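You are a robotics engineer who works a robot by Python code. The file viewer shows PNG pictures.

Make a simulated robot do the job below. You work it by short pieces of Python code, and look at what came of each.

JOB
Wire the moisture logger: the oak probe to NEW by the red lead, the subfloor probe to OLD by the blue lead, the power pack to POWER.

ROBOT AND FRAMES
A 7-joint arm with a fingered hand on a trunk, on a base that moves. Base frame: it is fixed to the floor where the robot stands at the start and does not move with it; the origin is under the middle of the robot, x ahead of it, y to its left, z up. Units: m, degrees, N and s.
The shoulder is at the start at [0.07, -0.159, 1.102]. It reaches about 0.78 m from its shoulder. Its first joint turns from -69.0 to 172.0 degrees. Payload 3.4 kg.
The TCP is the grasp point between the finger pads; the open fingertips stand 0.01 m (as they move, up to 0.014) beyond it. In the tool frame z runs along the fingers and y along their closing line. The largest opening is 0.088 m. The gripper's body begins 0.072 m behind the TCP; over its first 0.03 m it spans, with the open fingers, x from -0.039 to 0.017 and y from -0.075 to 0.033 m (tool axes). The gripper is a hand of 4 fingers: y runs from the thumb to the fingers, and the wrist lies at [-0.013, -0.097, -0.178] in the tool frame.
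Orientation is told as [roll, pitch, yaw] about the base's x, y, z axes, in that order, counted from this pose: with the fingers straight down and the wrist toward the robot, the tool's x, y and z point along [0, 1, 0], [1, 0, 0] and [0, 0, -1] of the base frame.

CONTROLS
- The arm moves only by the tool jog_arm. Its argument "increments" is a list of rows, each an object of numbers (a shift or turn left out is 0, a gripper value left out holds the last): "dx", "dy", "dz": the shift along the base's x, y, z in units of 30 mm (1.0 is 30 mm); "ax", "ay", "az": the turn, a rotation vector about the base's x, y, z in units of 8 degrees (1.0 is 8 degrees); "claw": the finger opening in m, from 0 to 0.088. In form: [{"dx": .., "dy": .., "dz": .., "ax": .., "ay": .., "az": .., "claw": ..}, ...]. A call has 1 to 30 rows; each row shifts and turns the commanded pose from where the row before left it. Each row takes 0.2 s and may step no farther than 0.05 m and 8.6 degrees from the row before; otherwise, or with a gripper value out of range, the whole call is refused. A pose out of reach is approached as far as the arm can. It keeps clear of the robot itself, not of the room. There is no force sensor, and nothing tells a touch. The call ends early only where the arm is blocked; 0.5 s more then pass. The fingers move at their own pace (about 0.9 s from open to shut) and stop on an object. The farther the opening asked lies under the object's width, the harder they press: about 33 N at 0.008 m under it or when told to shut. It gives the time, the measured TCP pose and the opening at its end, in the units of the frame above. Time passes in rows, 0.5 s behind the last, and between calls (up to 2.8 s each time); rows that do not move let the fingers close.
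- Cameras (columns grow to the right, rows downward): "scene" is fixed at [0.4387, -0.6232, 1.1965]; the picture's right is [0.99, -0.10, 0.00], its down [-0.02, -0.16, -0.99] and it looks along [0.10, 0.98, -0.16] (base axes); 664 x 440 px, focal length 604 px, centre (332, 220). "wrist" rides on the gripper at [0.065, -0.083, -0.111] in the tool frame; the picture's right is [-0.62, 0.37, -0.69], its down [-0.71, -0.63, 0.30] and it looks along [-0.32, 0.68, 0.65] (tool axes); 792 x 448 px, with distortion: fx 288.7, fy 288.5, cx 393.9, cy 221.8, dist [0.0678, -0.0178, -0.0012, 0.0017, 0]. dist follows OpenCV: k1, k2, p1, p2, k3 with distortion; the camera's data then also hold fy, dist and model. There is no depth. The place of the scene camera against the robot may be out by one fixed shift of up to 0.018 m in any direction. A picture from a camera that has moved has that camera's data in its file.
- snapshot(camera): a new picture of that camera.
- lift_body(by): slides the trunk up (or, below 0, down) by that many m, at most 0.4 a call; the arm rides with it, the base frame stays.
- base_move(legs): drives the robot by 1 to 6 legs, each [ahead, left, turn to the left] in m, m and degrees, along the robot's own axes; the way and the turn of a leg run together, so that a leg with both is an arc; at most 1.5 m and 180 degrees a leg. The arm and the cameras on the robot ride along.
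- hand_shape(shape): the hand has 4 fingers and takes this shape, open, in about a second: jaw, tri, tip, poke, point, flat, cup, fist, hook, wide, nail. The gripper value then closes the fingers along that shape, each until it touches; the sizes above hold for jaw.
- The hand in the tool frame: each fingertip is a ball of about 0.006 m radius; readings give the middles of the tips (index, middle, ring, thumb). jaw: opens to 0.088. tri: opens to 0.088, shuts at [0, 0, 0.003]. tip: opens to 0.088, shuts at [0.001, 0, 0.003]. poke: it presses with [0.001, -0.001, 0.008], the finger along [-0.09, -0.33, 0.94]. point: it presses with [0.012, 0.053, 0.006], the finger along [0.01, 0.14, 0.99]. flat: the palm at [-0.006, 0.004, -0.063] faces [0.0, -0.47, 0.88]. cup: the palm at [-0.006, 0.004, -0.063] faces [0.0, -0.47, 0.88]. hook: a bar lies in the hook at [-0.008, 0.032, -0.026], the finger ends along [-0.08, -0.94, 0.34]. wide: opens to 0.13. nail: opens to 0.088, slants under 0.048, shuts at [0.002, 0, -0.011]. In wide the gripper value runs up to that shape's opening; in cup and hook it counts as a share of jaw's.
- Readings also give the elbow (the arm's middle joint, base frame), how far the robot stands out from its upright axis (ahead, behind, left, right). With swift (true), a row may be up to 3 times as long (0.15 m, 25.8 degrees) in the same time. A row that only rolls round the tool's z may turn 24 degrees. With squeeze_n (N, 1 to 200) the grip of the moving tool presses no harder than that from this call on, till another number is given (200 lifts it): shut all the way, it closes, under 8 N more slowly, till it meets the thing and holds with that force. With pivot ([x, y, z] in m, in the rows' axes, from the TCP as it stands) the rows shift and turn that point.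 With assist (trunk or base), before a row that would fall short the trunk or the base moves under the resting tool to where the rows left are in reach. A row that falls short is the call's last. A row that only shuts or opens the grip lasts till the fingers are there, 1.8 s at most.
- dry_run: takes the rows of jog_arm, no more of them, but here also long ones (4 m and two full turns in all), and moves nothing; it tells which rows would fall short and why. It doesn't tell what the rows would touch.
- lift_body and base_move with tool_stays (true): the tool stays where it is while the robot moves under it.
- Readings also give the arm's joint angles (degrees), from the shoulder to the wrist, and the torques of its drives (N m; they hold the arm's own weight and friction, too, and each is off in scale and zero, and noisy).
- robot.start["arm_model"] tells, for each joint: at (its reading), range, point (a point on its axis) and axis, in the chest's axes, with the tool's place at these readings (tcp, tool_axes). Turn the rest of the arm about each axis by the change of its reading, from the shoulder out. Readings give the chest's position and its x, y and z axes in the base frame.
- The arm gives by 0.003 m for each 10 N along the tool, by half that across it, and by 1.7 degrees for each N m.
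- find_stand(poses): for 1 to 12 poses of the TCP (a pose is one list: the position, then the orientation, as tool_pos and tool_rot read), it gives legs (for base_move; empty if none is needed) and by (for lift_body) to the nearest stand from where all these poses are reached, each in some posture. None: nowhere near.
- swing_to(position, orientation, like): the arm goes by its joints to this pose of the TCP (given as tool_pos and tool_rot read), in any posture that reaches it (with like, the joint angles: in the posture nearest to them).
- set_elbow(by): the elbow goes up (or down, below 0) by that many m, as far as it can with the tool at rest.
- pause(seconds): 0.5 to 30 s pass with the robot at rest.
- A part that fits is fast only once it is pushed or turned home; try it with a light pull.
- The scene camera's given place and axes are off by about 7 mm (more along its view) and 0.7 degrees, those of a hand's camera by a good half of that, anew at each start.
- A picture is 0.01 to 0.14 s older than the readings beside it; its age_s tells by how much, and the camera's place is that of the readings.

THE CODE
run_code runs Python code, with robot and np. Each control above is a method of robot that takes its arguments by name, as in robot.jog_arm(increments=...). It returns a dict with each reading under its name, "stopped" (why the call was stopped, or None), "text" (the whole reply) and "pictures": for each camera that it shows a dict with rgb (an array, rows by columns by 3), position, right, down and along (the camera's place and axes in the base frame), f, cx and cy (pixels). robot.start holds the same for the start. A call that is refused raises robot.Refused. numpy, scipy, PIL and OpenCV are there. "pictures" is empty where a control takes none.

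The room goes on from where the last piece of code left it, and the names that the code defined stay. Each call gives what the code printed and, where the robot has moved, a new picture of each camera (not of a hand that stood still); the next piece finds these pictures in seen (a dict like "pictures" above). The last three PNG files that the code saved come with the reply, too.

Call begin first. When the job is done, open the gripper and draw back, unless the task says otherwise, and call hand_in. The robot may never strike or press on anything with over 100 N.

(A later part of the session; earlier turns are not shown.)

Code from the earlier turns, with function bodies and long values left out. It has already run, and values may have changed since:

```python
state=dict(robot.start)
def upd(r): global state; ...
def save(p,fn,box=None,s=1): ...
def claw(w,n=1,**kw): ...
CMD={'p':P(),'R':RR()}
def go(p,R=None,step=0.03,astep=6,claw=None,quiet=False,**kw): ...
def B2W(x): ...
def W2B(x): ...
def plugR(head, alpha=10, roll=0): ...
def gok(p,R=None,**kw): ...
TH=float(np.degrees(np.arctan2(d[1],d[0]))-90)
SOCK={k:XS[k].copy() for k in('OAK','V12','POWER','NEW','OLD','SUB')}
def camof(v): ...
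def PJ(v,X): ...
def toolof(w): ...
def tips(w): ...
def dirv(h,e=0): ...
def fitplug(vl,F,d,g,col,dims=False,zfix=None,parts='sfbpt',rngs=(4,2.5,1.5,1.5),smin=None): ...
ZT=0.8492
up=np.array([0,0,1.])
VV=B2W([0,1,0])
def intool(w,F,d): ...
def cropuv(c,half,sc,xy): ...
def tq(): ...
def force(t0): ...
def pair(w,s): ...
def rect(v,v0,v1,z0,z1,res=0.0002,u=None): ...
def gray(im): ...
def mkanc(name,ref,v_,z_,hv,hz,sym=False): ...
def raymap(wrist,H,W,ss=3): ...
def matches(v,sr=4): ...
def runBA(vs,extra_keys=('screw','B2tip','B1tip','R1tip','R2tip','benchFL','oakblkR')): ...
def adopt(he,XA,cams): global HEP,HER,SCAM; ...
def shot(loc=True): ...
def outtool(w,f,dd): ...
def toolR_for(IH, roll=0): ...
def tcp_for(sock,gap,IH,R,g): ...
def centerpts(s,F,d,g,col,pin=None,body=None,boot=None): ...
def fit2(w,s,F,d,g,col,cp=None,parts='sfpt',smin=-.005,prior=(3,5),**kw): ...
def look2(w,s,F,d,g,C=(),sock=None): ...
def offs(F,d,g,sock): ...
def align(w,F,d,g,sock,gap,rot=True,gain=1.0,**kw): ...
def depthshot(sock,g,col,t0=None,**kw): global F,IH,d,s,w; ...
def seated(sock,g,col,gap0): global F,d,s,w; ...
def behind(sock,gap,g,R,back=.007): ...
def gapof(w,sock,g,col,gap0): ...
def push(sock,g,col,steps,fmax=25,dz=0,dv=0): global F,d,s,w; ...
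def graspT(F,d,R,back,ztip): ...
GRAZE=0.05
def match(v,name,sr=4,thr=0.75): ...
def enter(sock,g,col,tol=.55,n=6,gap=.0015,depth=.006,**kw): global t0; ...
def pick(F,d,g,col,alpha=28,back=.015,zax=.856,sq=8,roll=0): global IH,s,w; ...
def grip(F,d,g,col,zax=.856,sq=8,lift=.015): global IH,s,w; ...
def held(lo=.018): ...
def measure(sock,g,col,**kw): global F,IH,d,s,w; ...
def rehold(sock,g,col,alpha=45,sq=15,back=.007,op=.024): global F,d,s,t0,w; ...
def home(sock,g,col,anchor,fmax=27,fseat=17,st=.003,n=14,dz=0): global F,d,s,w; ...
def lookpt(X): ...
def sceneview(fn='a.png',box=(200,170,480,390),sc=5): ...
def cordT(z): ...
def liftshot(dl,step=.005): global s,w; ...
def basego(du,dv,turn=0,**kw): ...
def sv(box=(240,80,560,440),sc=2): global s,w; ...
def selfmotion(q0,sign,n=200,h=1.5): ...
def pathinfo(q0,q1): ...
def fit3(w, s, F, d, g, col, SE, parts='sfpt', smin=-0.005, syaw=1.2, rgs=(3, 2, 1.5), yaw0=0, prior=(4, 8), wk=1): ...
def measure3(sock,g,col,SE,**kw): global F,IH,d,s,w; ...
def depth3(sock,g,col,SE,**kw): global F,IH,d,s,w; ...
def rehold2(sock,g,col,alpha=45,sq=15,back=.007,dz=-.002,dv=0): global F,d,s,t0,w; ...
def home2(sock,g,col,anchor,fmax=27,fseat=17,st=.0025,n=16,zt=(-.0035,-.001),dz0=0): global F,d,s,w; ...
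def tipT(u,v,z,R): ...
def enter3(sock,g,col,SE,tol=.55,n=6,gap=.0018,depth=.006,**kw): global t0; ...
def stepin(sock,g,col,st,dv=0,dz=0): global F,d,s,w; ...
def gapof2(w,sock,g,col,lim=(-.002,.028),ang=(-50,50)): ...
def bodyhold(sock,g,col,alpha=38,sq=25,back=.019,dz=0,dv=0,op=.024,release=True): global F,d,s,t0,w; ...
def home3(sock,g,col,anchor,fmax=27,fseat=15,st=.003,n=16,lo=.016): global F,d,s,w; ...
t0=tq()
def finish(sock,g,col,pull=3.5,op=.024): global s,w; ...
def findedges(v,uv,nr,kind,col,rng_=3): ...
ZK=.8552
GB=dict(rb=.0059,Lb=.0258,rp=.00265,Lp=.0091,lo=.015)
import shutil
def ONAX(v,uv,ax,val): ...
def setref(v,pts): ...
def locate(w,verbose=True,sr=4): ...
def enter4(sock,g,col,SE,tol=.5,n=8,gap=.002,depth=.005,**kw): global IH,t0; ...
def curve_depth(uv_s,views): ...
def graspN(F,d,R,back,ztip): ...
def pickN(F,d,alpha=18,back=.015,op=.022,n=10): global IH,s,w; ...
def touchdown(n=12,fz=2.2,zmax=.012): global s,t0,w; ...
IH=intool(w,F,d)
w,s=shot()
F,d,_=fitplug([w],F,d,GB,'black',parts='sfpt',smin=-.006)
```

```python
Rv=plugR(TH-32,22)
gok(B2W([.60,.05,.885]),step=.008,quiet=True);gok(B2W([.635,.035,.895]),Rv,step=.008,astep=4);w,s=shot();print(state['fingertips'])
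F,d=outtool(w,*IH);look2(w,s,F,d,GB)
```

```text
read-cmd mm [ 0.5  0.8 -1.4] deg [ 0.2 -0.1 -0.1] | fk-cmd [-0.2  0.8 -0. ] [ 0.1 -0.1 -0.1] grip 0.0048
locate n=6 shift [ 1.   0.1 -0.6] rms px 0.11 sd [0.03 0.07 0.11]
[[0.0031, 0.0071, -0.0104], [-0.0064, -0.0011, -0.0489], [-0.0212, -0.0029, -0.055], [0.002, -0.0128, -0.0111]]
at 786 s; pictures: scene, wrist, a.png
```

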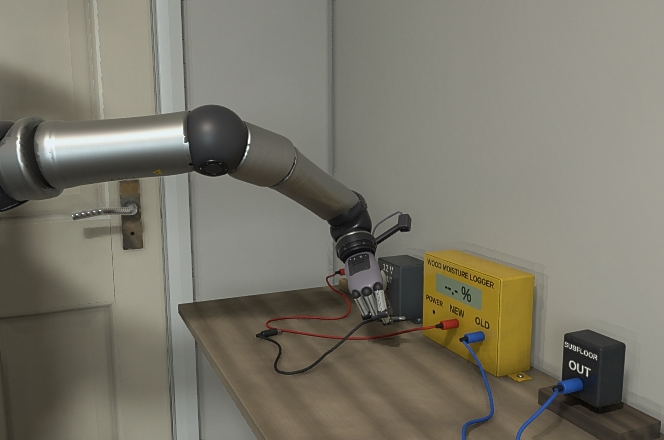

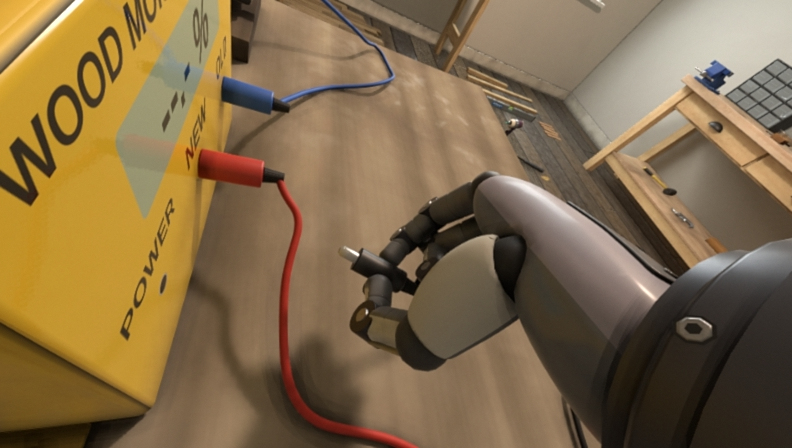

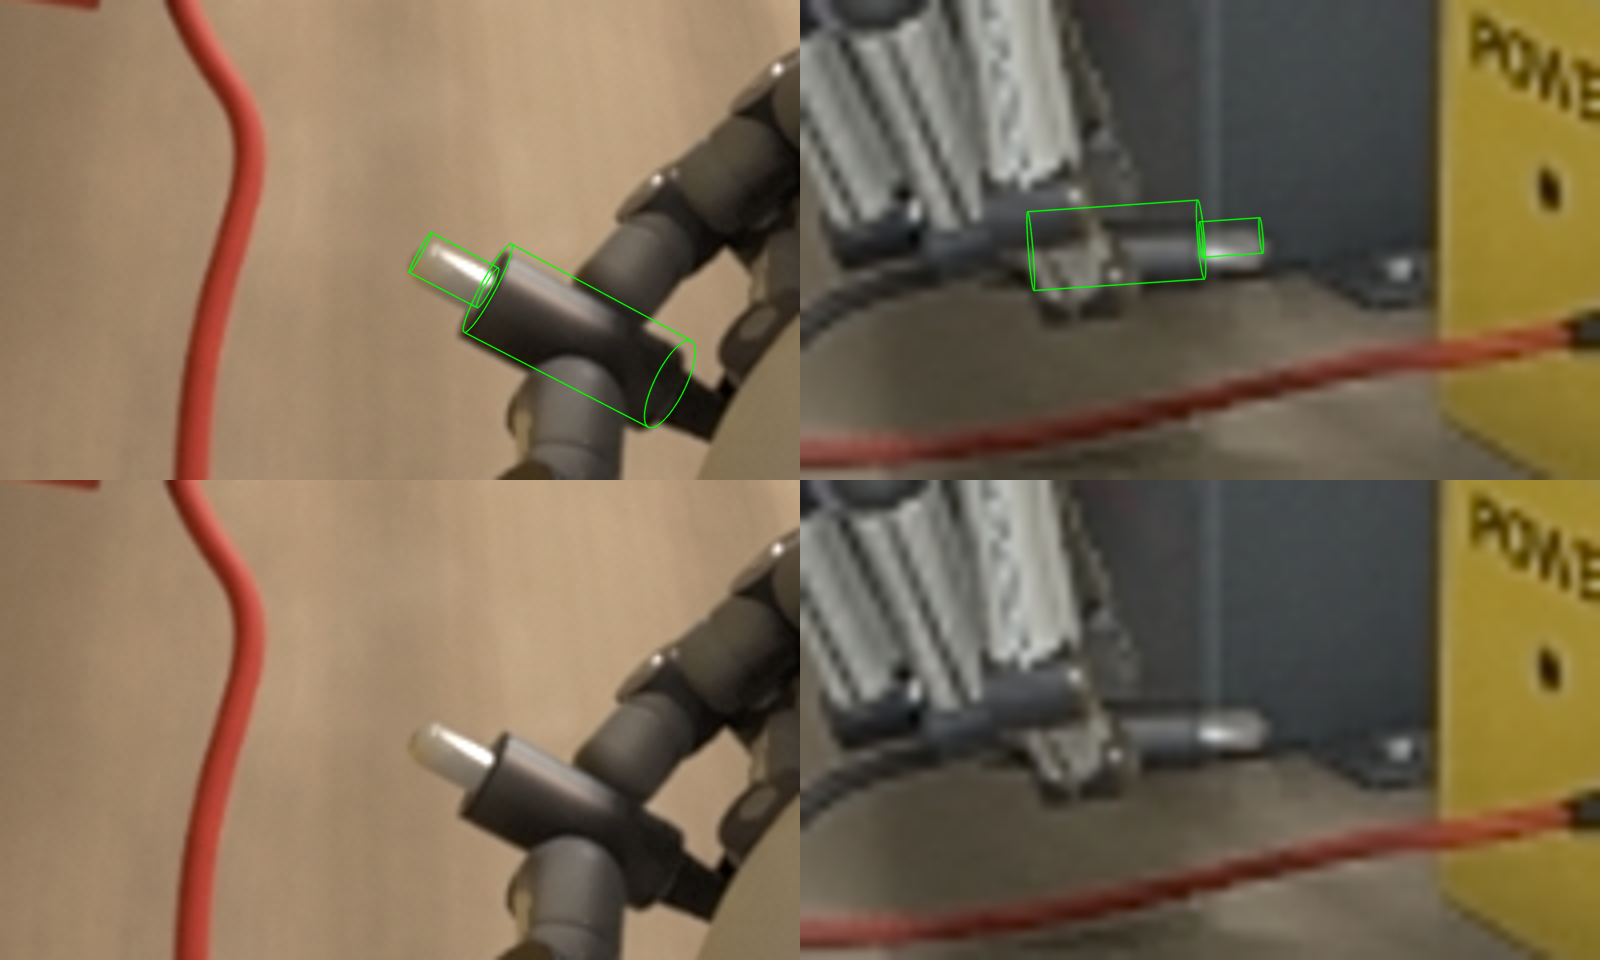

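```python
gok(B2W([.615,.005,.878]),Rv,step=.008,astep=4);w,s=shot();print(state['fingertips'])
F,d=outtool(w,*IH)
SEN=[('b',1,-.002),('b',1,-.004),('b',1,-.006),('b',-1,-.002),('b',-1,-.004),('b',-1,-.006),('b',-1,-.008),('b',1,-.008)]
F,d,C=fit3(w,s,F,d,GB,'black',SEN,syaw=4,yaw0=-5,rgs=(3,2,1.5));IH2=intool(w,F,d);look2(w,s,F,d,GB,C)
```

```text
read-cmd mm [ 0.6  3.2 -1.1] deg [ 0.1 -0.2 -0. ] | fk-cmd [-0.8  2.9  1.3] [-0.  -0.2  0. ] grip 0.0048
locate n=1 shift [ 0.3  0.5 -0.3] rms px 0.01 sd [0.23 0.39 0.41]
[[0.0031, 0.0071, -0.0104], [-0.0064, -0.0011, -0.0489], [-0.0212, -0.0029, -0.055], [0.002, -0.0128, -0.0111]]
fit F [0.6292 0.0044 0.887 ] head -25.7 elev 1.7 scene res [('b', 0.4, 1.0), ('b', 0.4, 1.0), ('b', 0.5, 1.0), ('b', 0.1, 1.0), ('b', 0.1, 1.0), ('b', 0.0, 1.0), ('b', 0.5, 1.0), ('b', -0.5, 1.0)]
in tool: F [15.8 -4.4 -3.7] yaw -6.4 alpha 20.5
at 787 s; pictures: scene, wrist, a.png
```

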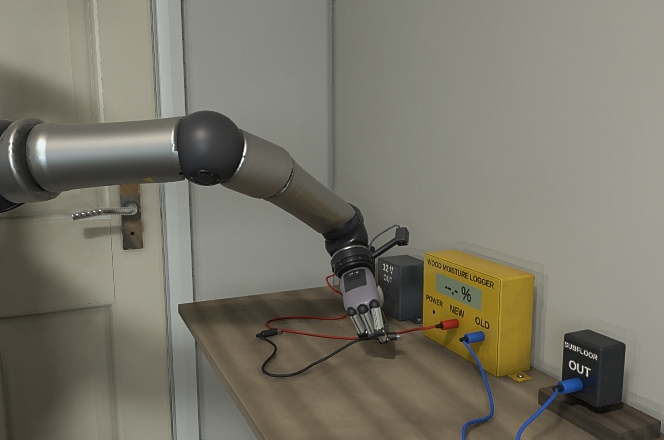

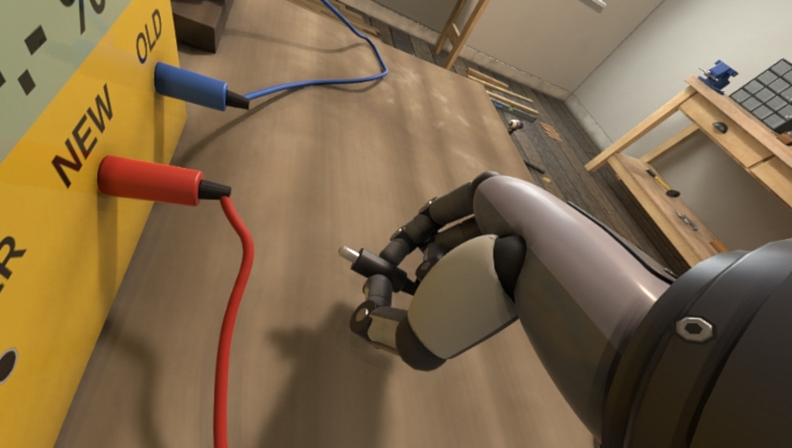

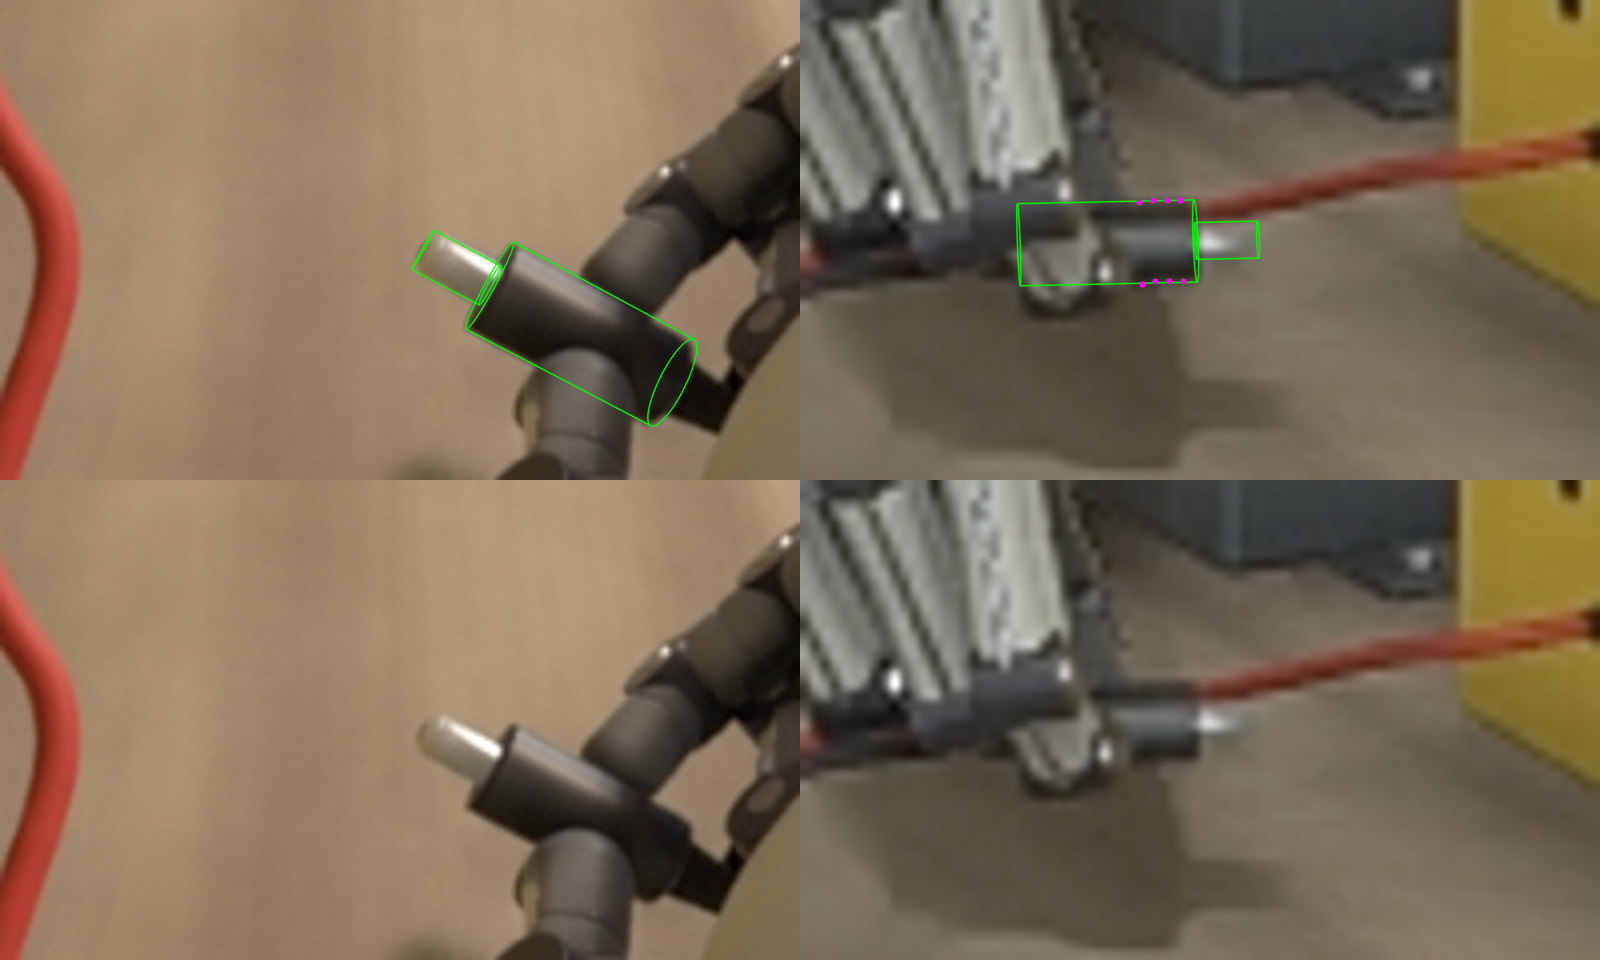

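```python
IH=IH2;print(GRAZE)
gok(B2W([.635,.035,.895]),Rv,step=.008,astep=4);w,s=shot();F,d=outtool(w,*IH);F,d,_=fitplug([w],F,d,GB,'black',parts='sfpt',smin=-.006,zfix=None,rngs=(1.5,));F,d=outtool(w,*IH);look2(w,s,F,d,GB);shutil.copy('a.png','b.png')
Ri=toolR_for(IH)
gok(tcp_for('POWER',.045,IH,Ri,GB),Ri,step=.006,astep=4);w,s=shot();F,d=outtool(w,*IH);offs(F,d,GB,'POWER');look2(w,s,F,d,GB,(),'POWER');print(W2B(camof(w)[0]))
```

```text
0.05
  read-cmd mm [2.9 0.4 0.1] deg [ 0.1 -0.2 -0.1] | fk-cmd [1.1 1.  1.3] [ 0.  -0.3 -0.1] grip 0.0048
locate n=6 shift [-0.2  0.4 -0.6] rms px 0.09 sd [0.03 0.07 0.11]
plug F [0.6505 0.0316 0.9034] head(bench) -28.3 elev -2.5 dims  med res 0.07
  read-cmd mm [ 2.4  1.6 -0.9] deg [-0.1 -0.2 -0.1] | fk-cmd [0.5 1.  0.6] [-0.1 -0.3 -0.2] grip 0.0048
locate n=7 shift [ 0.4 -0.2 -0.2] rms px 0.06 sd [0.05 0.11 0.13]
tip-socket mm (u,v,z) [-43.58   0.74  -0.94]
[0.6822 0.1243 1.017 ]
at 791 s; pictures: scene, wrist, b.png, a.png
```

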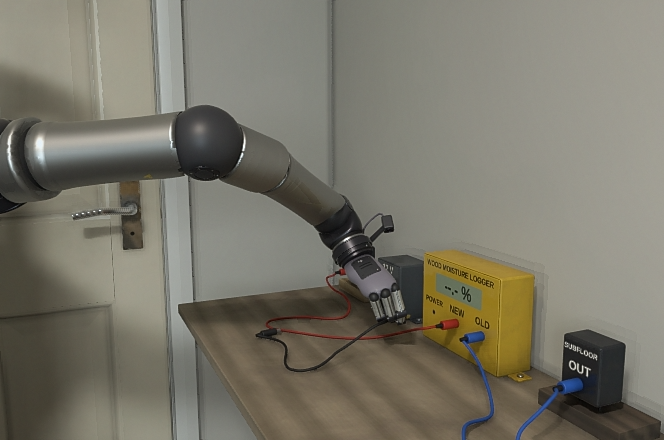

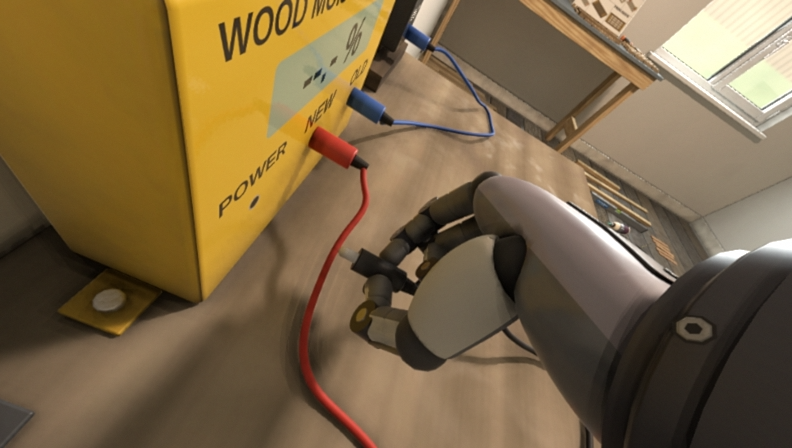

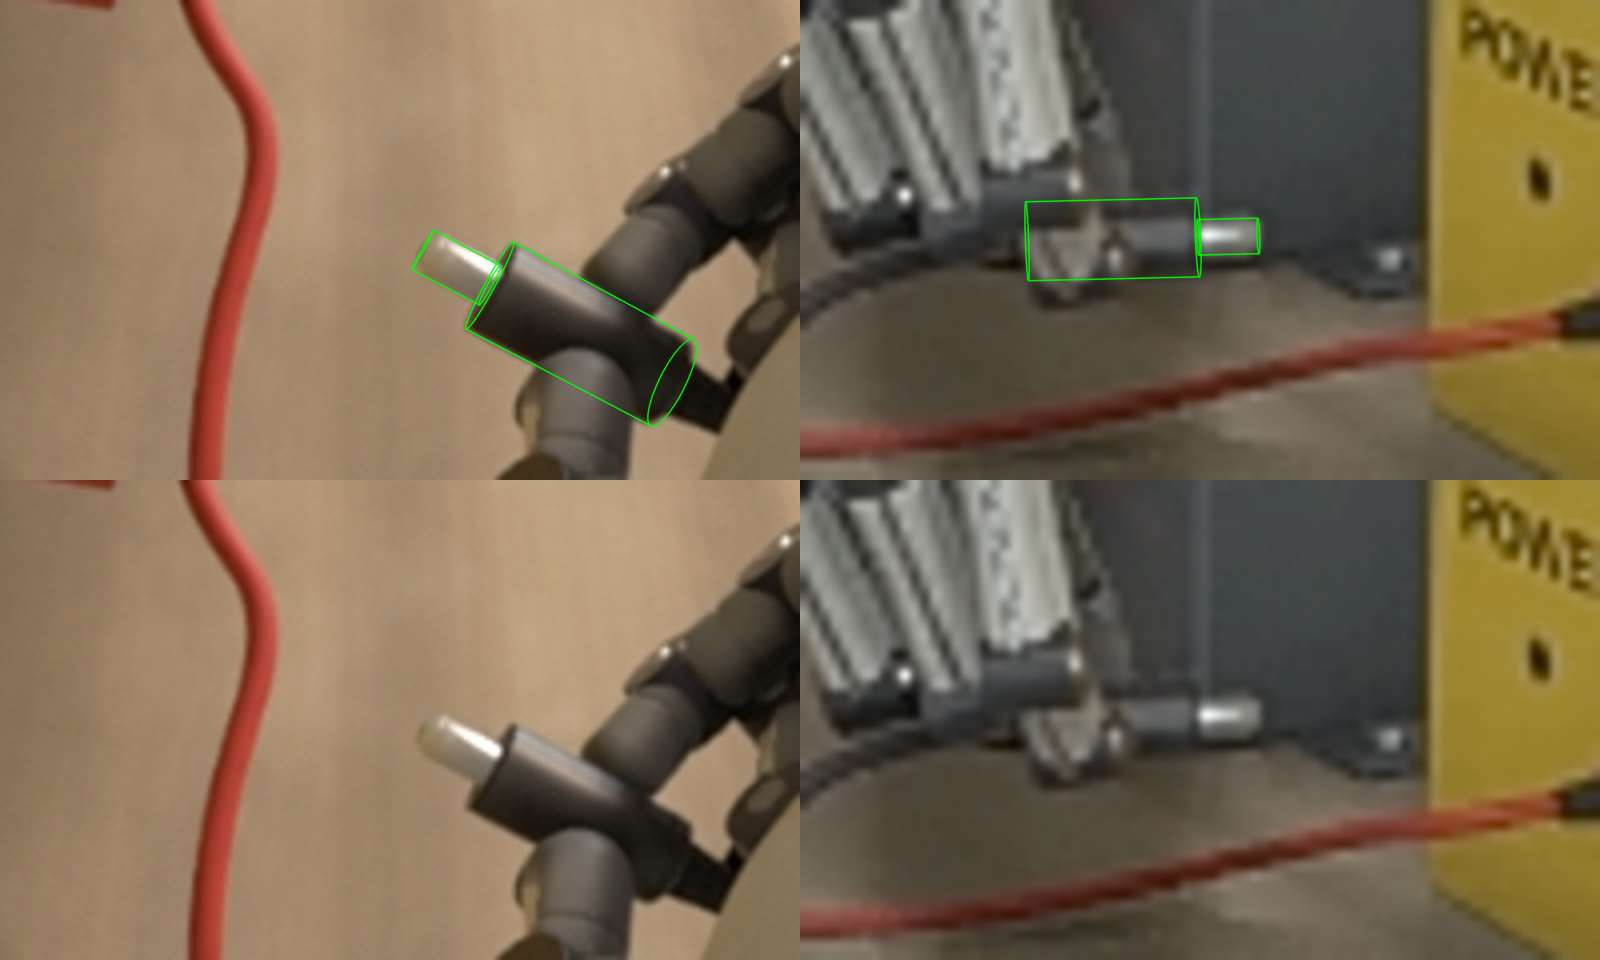

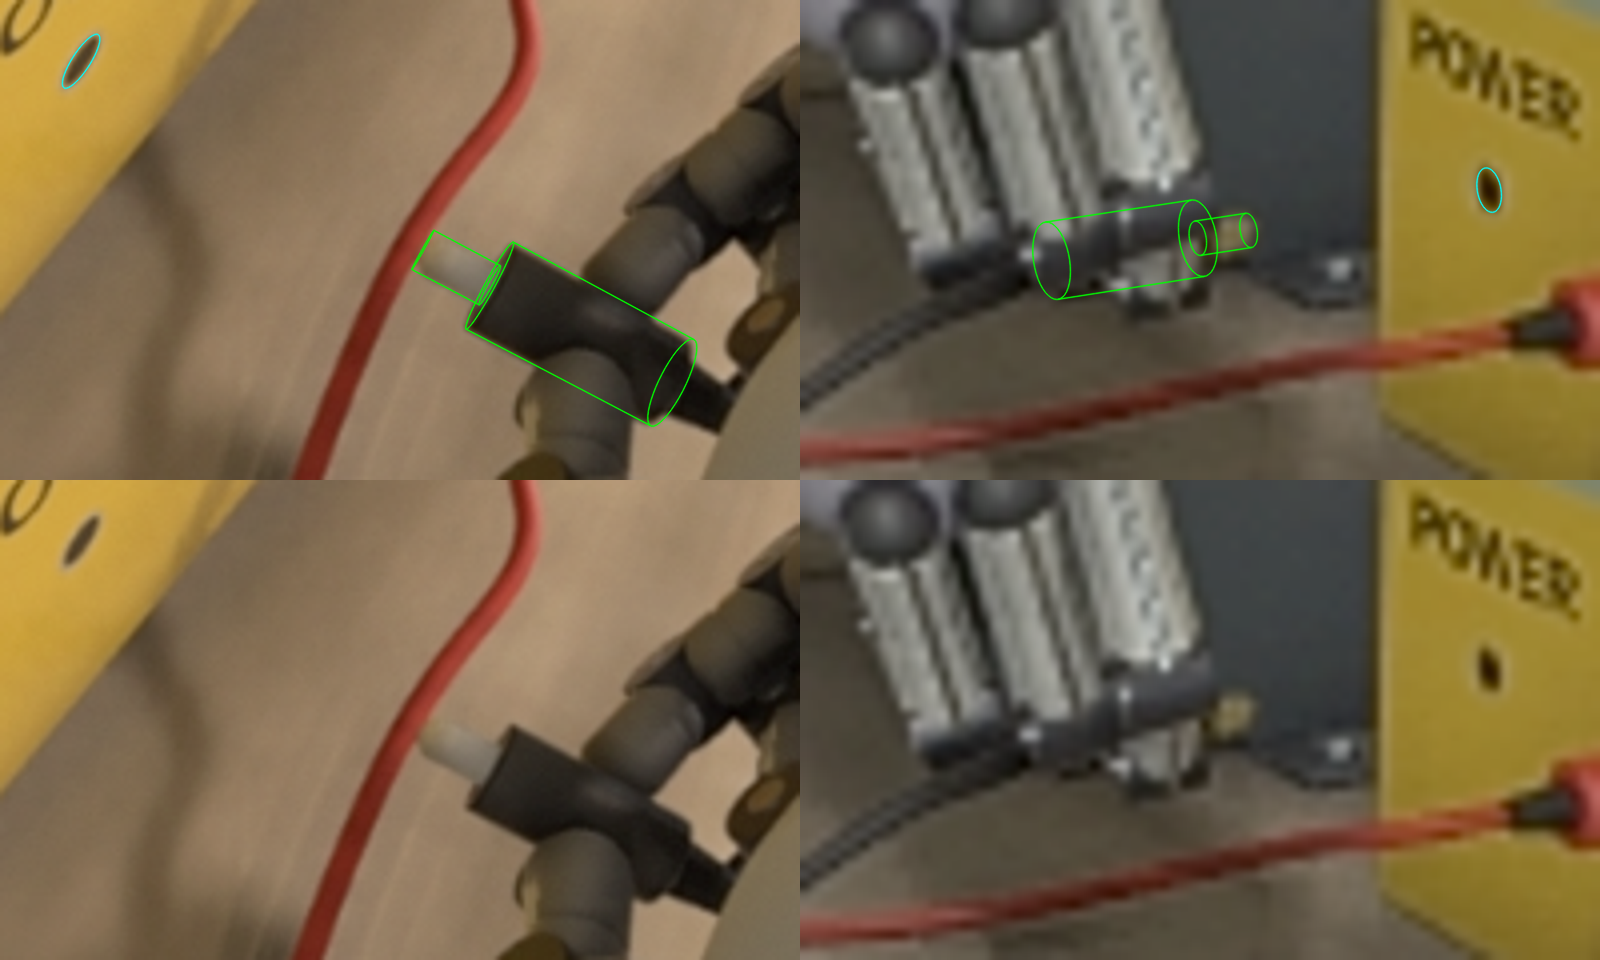

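```python
def meas(sock):
    global w,s,F,d
    held(.015);w,s=shot();F,d=outtool(w,*IH);e=offs(F,d,GB,sock);look2(w,s,F,d,GB,(),sock);return e
align(w,F,d,GB,'POWER',.028,rot=False,step=.004);e=meas('POWER');t0=tq()
align(w,F,d,GB,'POWER',.016,rot=False,step=.003);e=meas('POWER');print(W2B(force(t0)).round(1));save(w,'w.png',s=2)
```

```text
read-cmd mm [ 0.9  2.2 -0.2] deg [-0.1 -0.2  0.1] | fk-cmd [0.  1.8 1.8] [ 0.1 -0.3 -0. ] grip 0.0048
locate n=7 shift [ 0.5  0.  -0.7] rms px 0.06 sd [0.04 0.08 0.07]
tip-socket mm (u,v,z) [-28.25   0.29   0.92]
  read-cmd mm [ 1.1  2.1 -1.9] deg [-0.1 -0.2  0.1] | fk-cmd [0.1 1.9 0.6] [-0.  -0.3  0. ] grip 0.0048
locate n=6 shift [ 0.4 -0.   0.1] rms px 0.6 sd [0.06 0.17 0.17]
tip-socket mm (u,v,z) [-15.67   0.16  -0.71]
[-0.3  0.5  0.4]
at 793 s; pictures: scene, wrist, a.png, w.png
```

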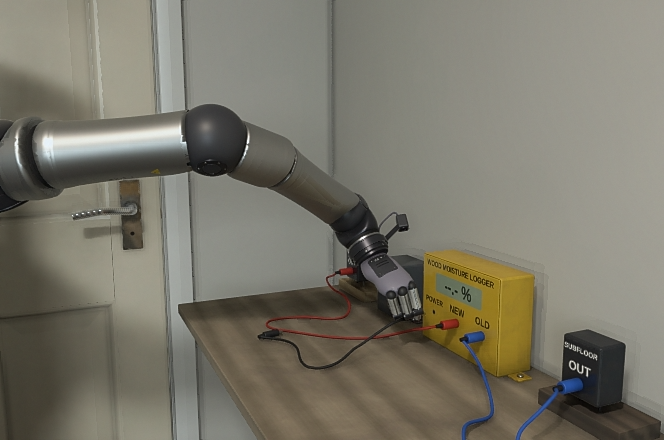

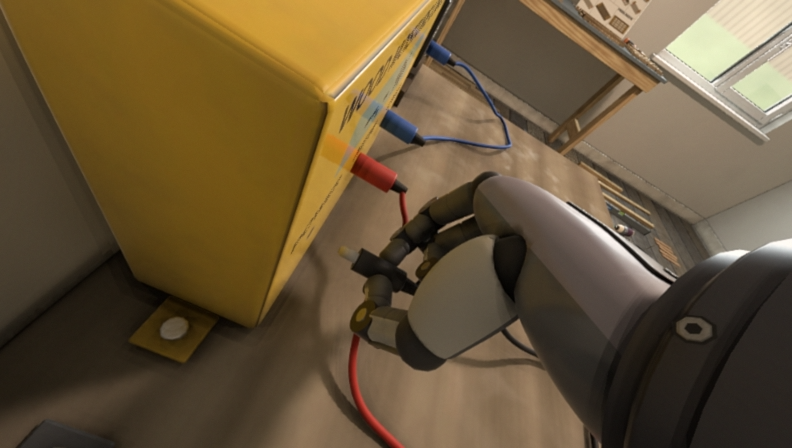

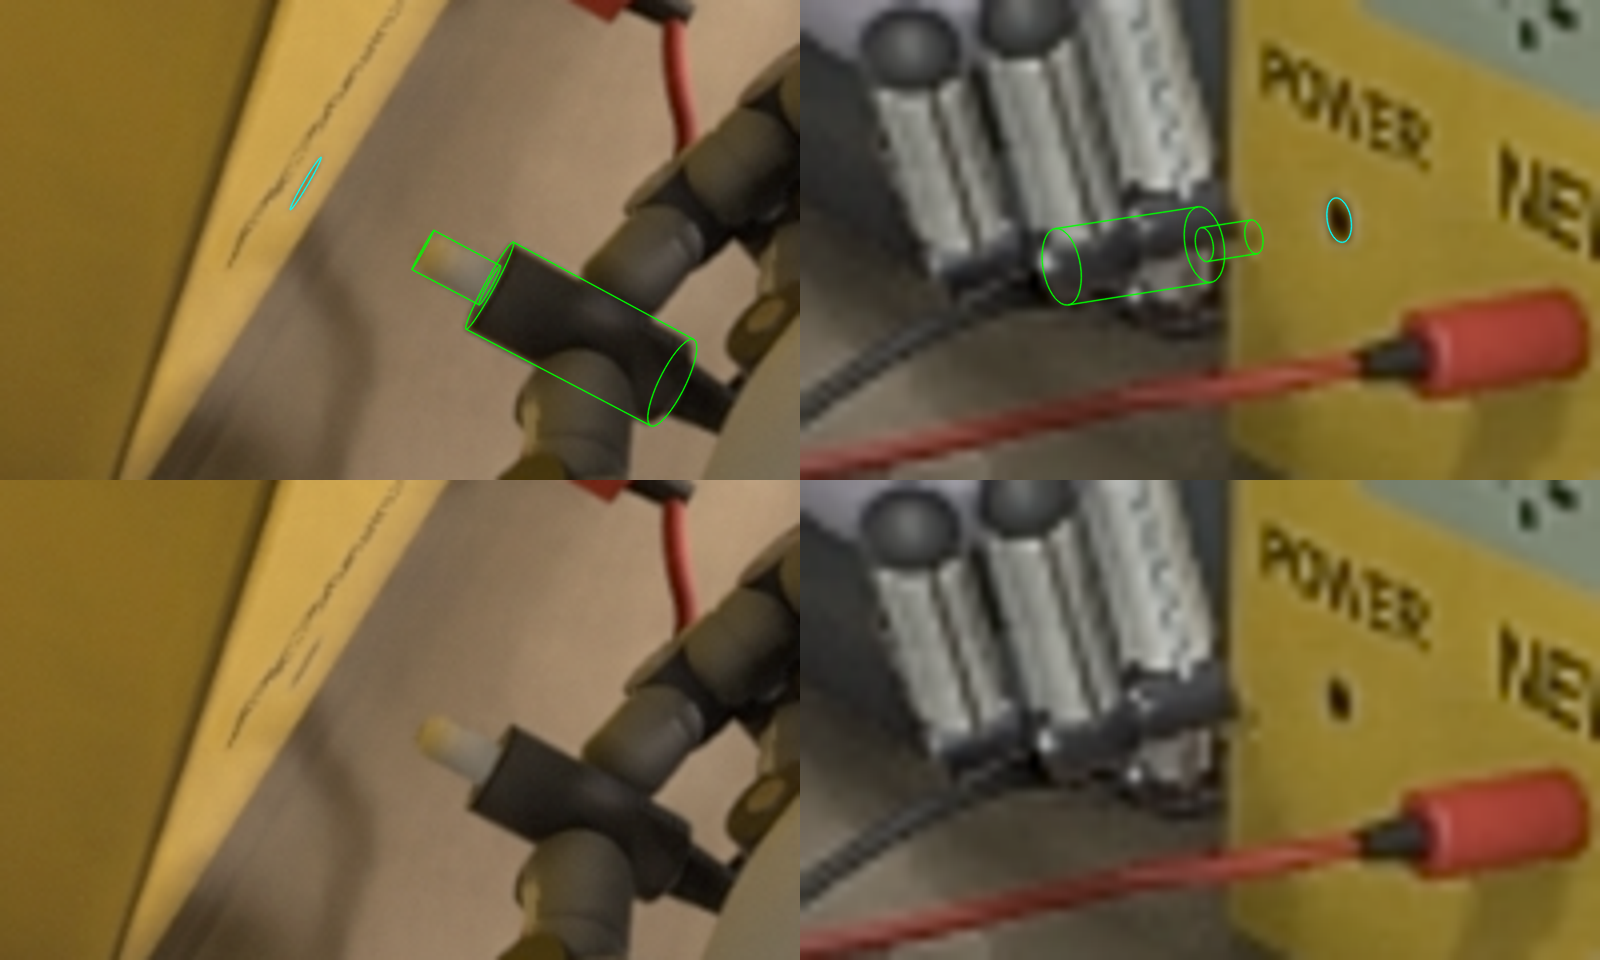

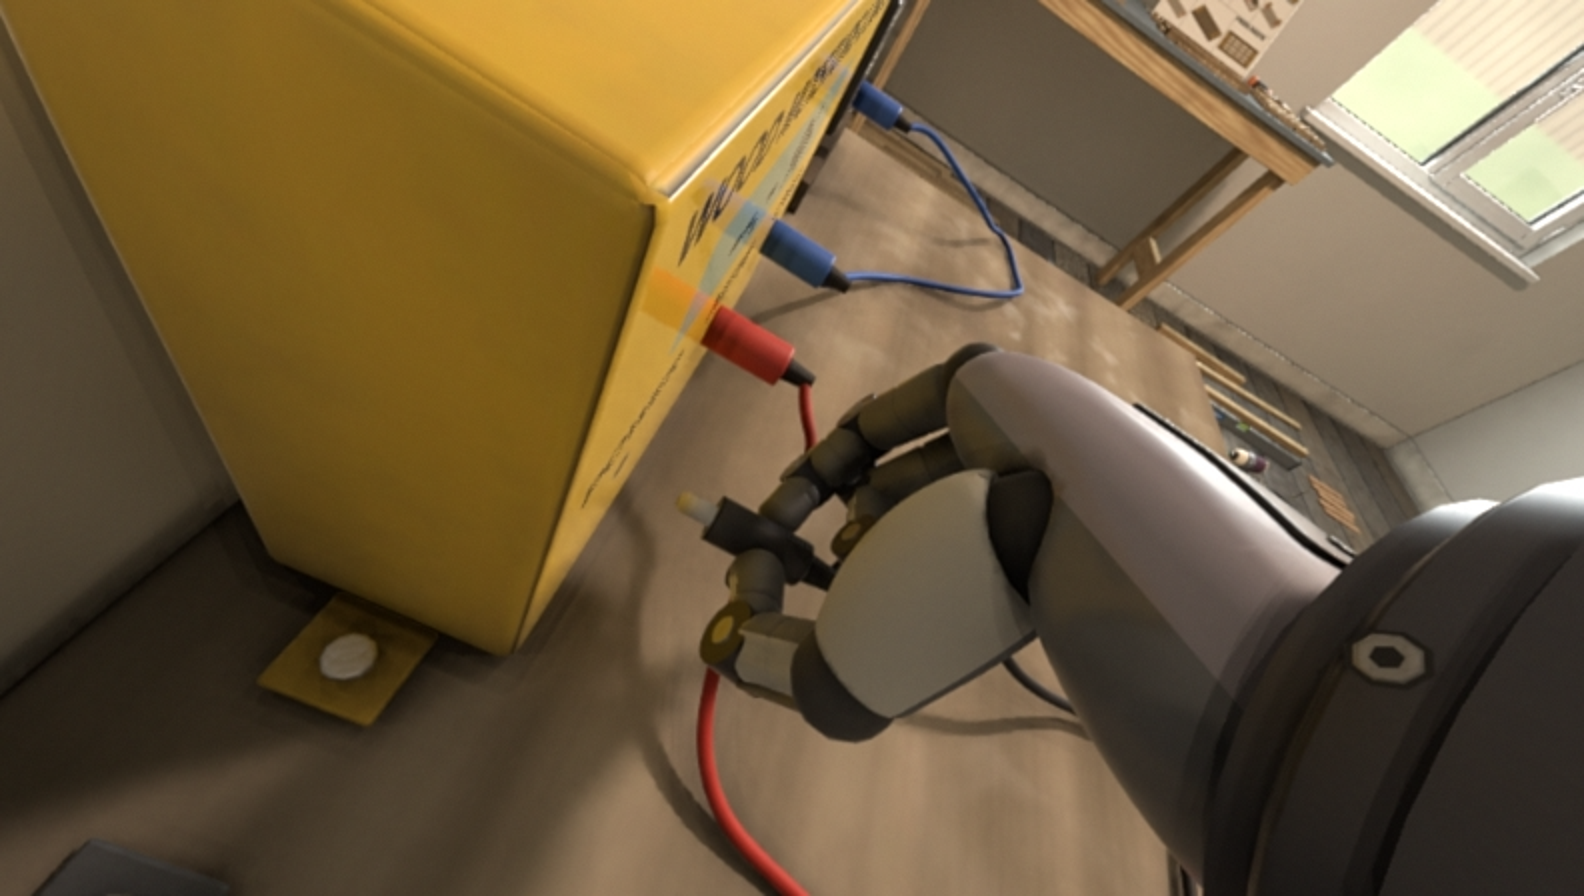

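```python
wA=w;pA=toolof(w)[0]
setref(w,[((174.5,328),up,.8535),((131,341),up,.8512),((184,361),up,.8512),((255,326),up,.8500),((326,100),VV,.079),((396,184),VV,-.012),((417,138),VV,-.072),((452,61),VV,-.247),((508,146),up,.851)])
```

```text
[[ 0.751  0.093  0.853]
 [ 0.762  0.103  0.851]
 [ 0.74   0.102  0.851]
 [ 0.723  0.078  0.85 ]
 [ 0.722  0.079  0.988]
 [ 0.693 -0.012  0.903]
 [ 0.692 -0.072  0.901]
 [ 0.691 -0.247  0.902]
 [ 0.565 -0.26   0.851]]
at 793 s; pictures: none, as the robot has not moved
```

```python
for gp in(.009,.005,.002):
    align(w,F,d,GB,'POWER',gp,rot=False,gain=.7,step=.002);e=meas('POWER');print(W2B(force(t0)).round(1))
```

```text
  read-cmd mm [ 1.1  2.6 -1.2] deg [-0.  -0.3 -0.1] | fk-cmd [-0.4  1.5  0.6] [ 0.  -0.3 -0.2] grip 0.0048
landmarks n=9 shift [0.1 0.3 0.1] res px [0.2 0.2 0.3 0.5 0.  0.1 0.3 0.2 0.3]
tip-socket mm (u,v,z) [-9.68  0.46 -0.2 ]
[-0.5  0.7  0.8]
  read-cmd mm [ 1.4  1.4 -0.6] deg [ 0.1 -0.3 -0. ] | fk-cmd [0.1 0.6 0.5] [ 0.  -0.3 -0.1] grip 0.0048
landmarks n=9 shift [ 0.1  0.8 -0.1] res px [0.2 0.1 0.2 0.8 0.1 0.3 0.5 0.1 0.5]
tip-socket mm (u,v,z) [-4.66 -0.61  0.04]
[-1.1  1.6  1.5]
  read-cmd mm [ 2.4  0.8 -0.7] deg [-0.  -0.3 -0.1] | fk-cmd [1.3 0.8 0.3] [ 0.  -0.4 -0.1] grip 0.0048
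landmarks n=8 shift [-0.   0.5 -0.8] res px [0.3 0.1 0.3 0.1 0.3 0.5 0.2 0.6]
tip-socket mm (u,v,z) [-1.93 -0.93 -0.23]
[-0.6  1.1  1. ]
at 797 s; pictures: scene, wrist, a.png
```

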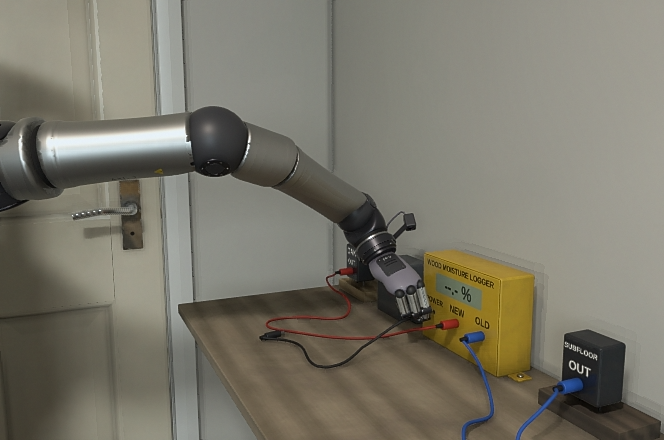

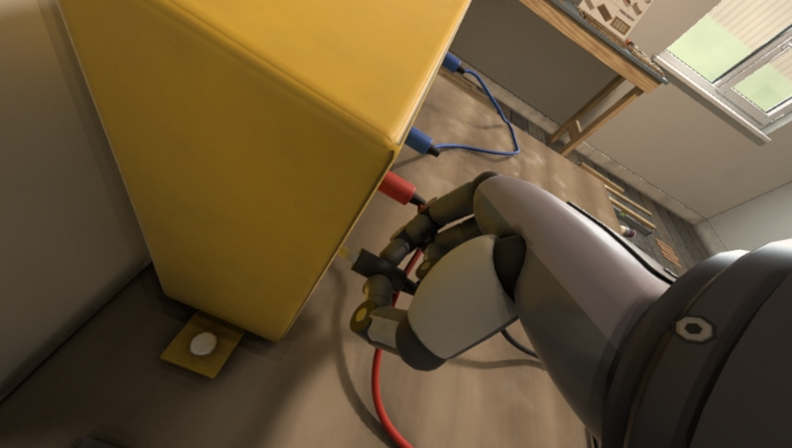

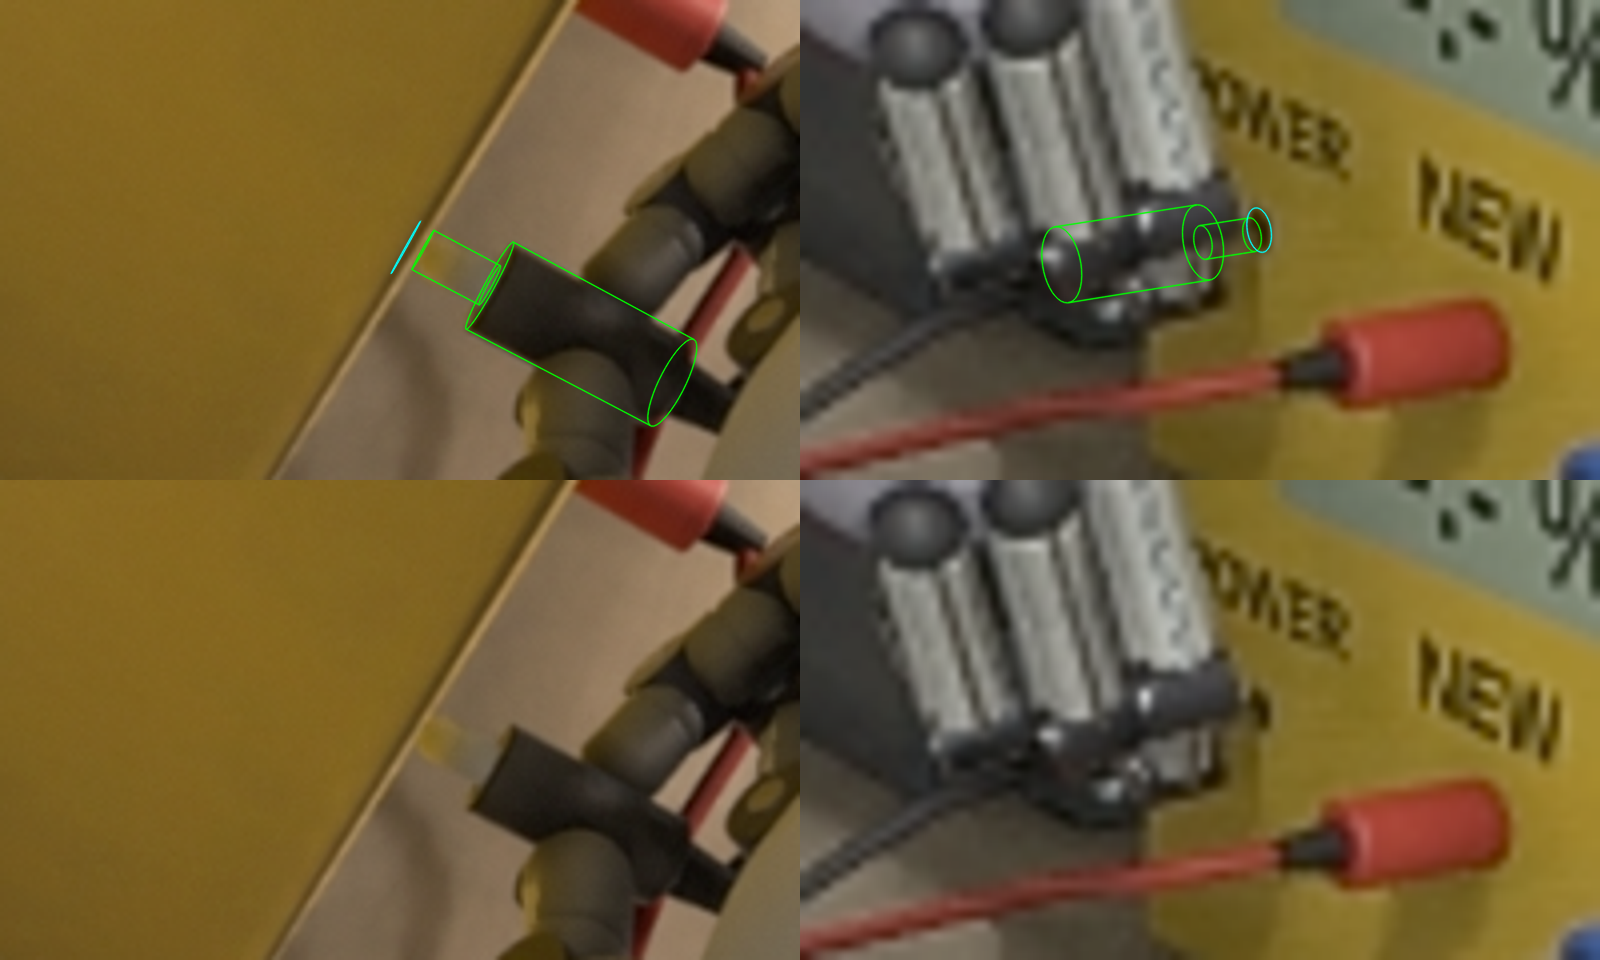

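```python
import io,contextlib
def slip(w):
    F_,d_=outtool(w,*IH)
    with contextlib.redirect_stdout(io.StringIO()): F2,d2,_=fitplug([w],F_,d_,GB,'black',parts='sf',smin=-.006,rngs=(3,2,1.5))
    return (PJ(w,F2)[0]-PJ(w,F_)[0]).round(1)
def creep(sock,n=6,st=.0013,fmax=3.5,steer=.5):
    global w,s,F,d
    for i in range(n):
        F,d=outtool(w,*IH);e=W2B(F+GB['Lp']*d-SOCK[sock])
        k=steer if e[0]<.0015 else 0
        go(CMD['p']+B2W([st,-k*e[1],-k*e[2]]),step=.002,quiet=True);w,s=shot(False);locate(w,False);F,d=outtool(w,*IH);e=W2B(F+GB['Lp']*d-SOCK[sock])*1e3;f=W2B(force(t0))
        print('tip',e.round(1),'F',f.round(1),'slip px',slip(w),state['fingertips'][0],state['fingertips'][3])
        if np.linalg.norm(f)>fmax: break
    look2(w,s,F,d,GB,(),sock)
align(w,F,d,GB,'POWER',.0015,rot=False,gain=.8,step=.002);e=meas('POWER');t0=tq()
creep('POWER',5)
```

```text
read-cmd mm [ 0.1  0.9 -1.2] deg [ 0.1 -0.3 -0.1] | fk-cmd [ 0.4  1.7 -0.2] [ 0.  -0.4 -0.1] grip 0.0048
landmarks n=9 shift [ 0.3 -0.2 -0.3] res px [0.4 0.1 0.6 1.  0.1 0.3 0.6 0.2 0.5]
tip-socket mm (u,v,z) [-2.16  0.27 -0.32]
tip [-1.5 -0.1 -0.5] F [-0.8 -0.2  1. ] slip px [0.9 0.9] [0.0031, 0.0071, -0.0104] [0.002, -0.0128, -0.0111]
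tip [ 0.2 -0.7 -0.1] F [-1.4  0.1  1. ] slip px [0.4 1.2] [0.0031, 0.0071, -0.0104] [0.0012, -0.0128, -0.0116]
tip [ 1.2 -0.3  1.1] F [-2.1 -0.   0.6] slip px [1.  1.7] [0.0031, 0.0071, -0.0104] [0.0012, -0.0128, -0.0116]
tip [ 2.3 -0.8  0.4] F [-4.2 -0.4  0.7] slip px [1.4 1.7] [0.0039, 0.0065, -0.0102] [0.0003, -0.0123, -0.0125]
at 800 s; pictures: scene, wrist, a.png
```

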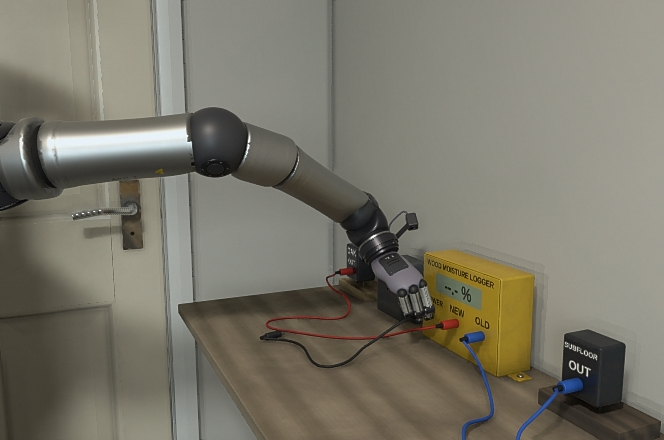

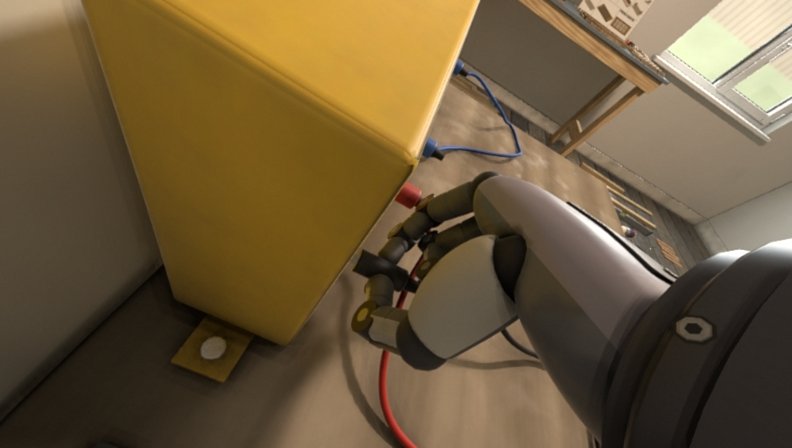

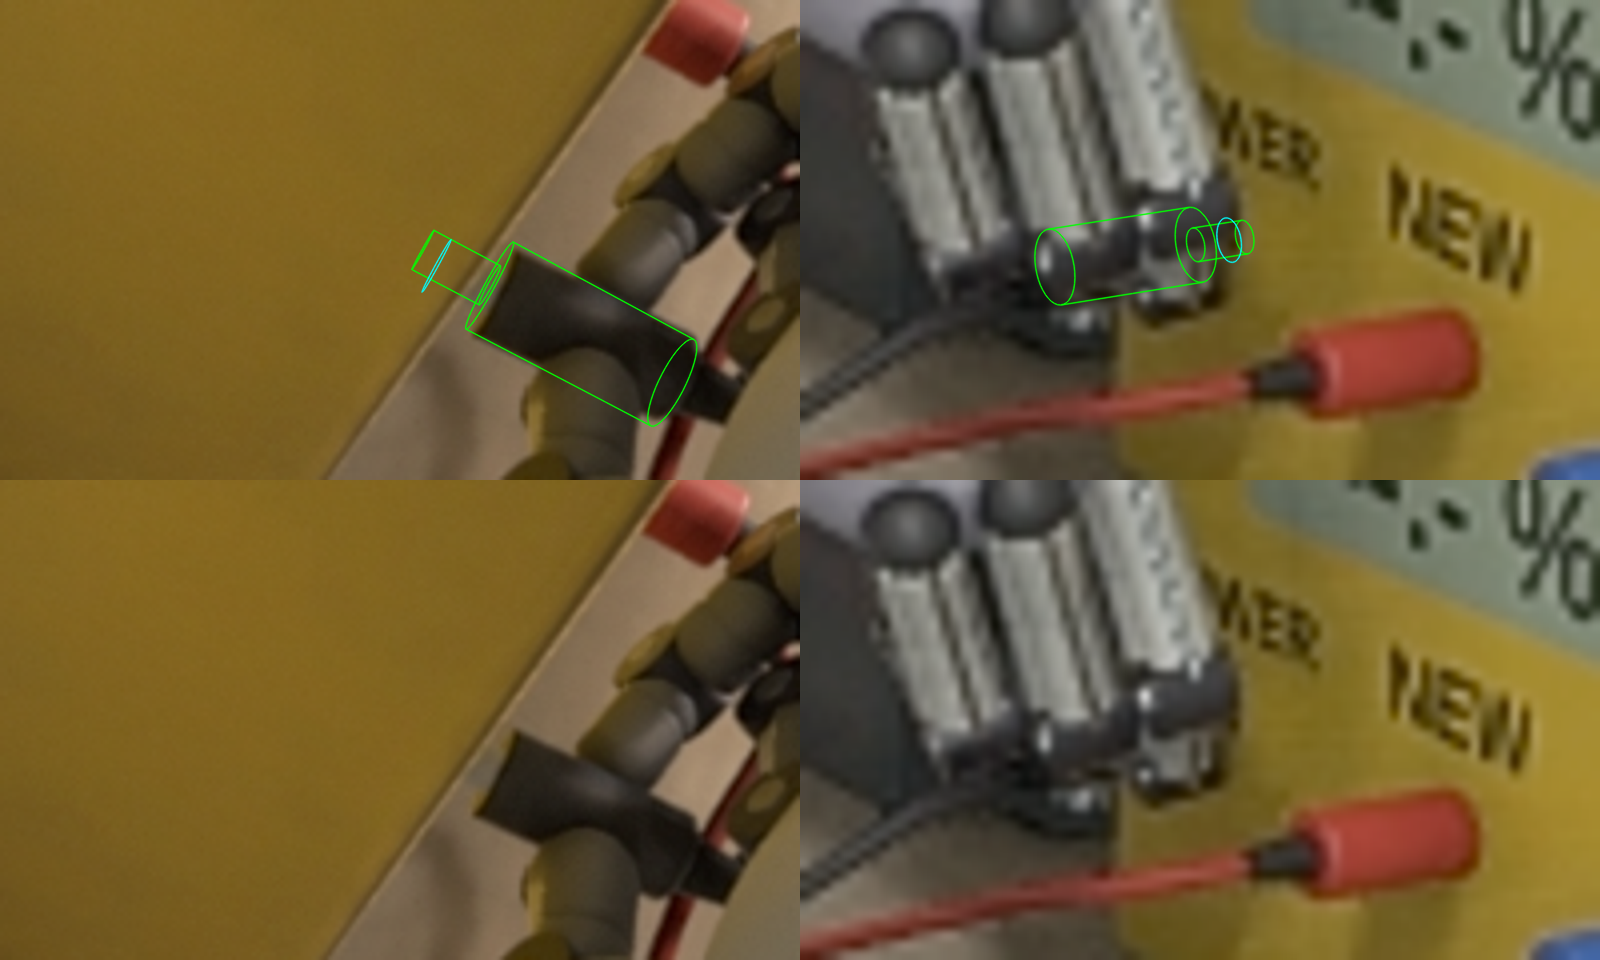

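```python
def nudge(sock,du,dv,dz):
    global w,s,F,d
    go(CMD['p']+B2W(np.array([du,dv,dz])*1e-3),step=.002,quiet=True);w,s=shot(False);locate(w,False);F,d=outtool(w,*IH);e=W2B(F+GB['Lp']*d-SOCK[sock])*1e3;f=W2B(force(t0));sl=slip(w)
    print('tip',e.round(1),'F',f.round(1),'slip mm back/side',round(float(sl@[.88,.47])*.5,1),round(float(sl@[-.47,.88])*.5,1),state['fingertips'][0],state['fingertips'][3]);look2(w,s,F,d,GB,(),sock);return e,f
nudge('POWER',0,.7,0);nudge('POWER',0,.7,0);
```

```text
tip [3.5 0.1 0.4] F [-0.9  0.5  0.8] slip mm back/side -1.7 -0.4 [0.0029, 0.0059, -0.0098] [0.0007, -0.0133, -0.0104]
tip [3.5 0.6 0.6] F [-1.5  0.7  0.8] slip mm back/side -0.8 0.6 [0.0029, 0.0059, -0.0098] [0.0007, -0.0133, -0.0104]
at 801 s; pictures: scene, wrist, a.png
```

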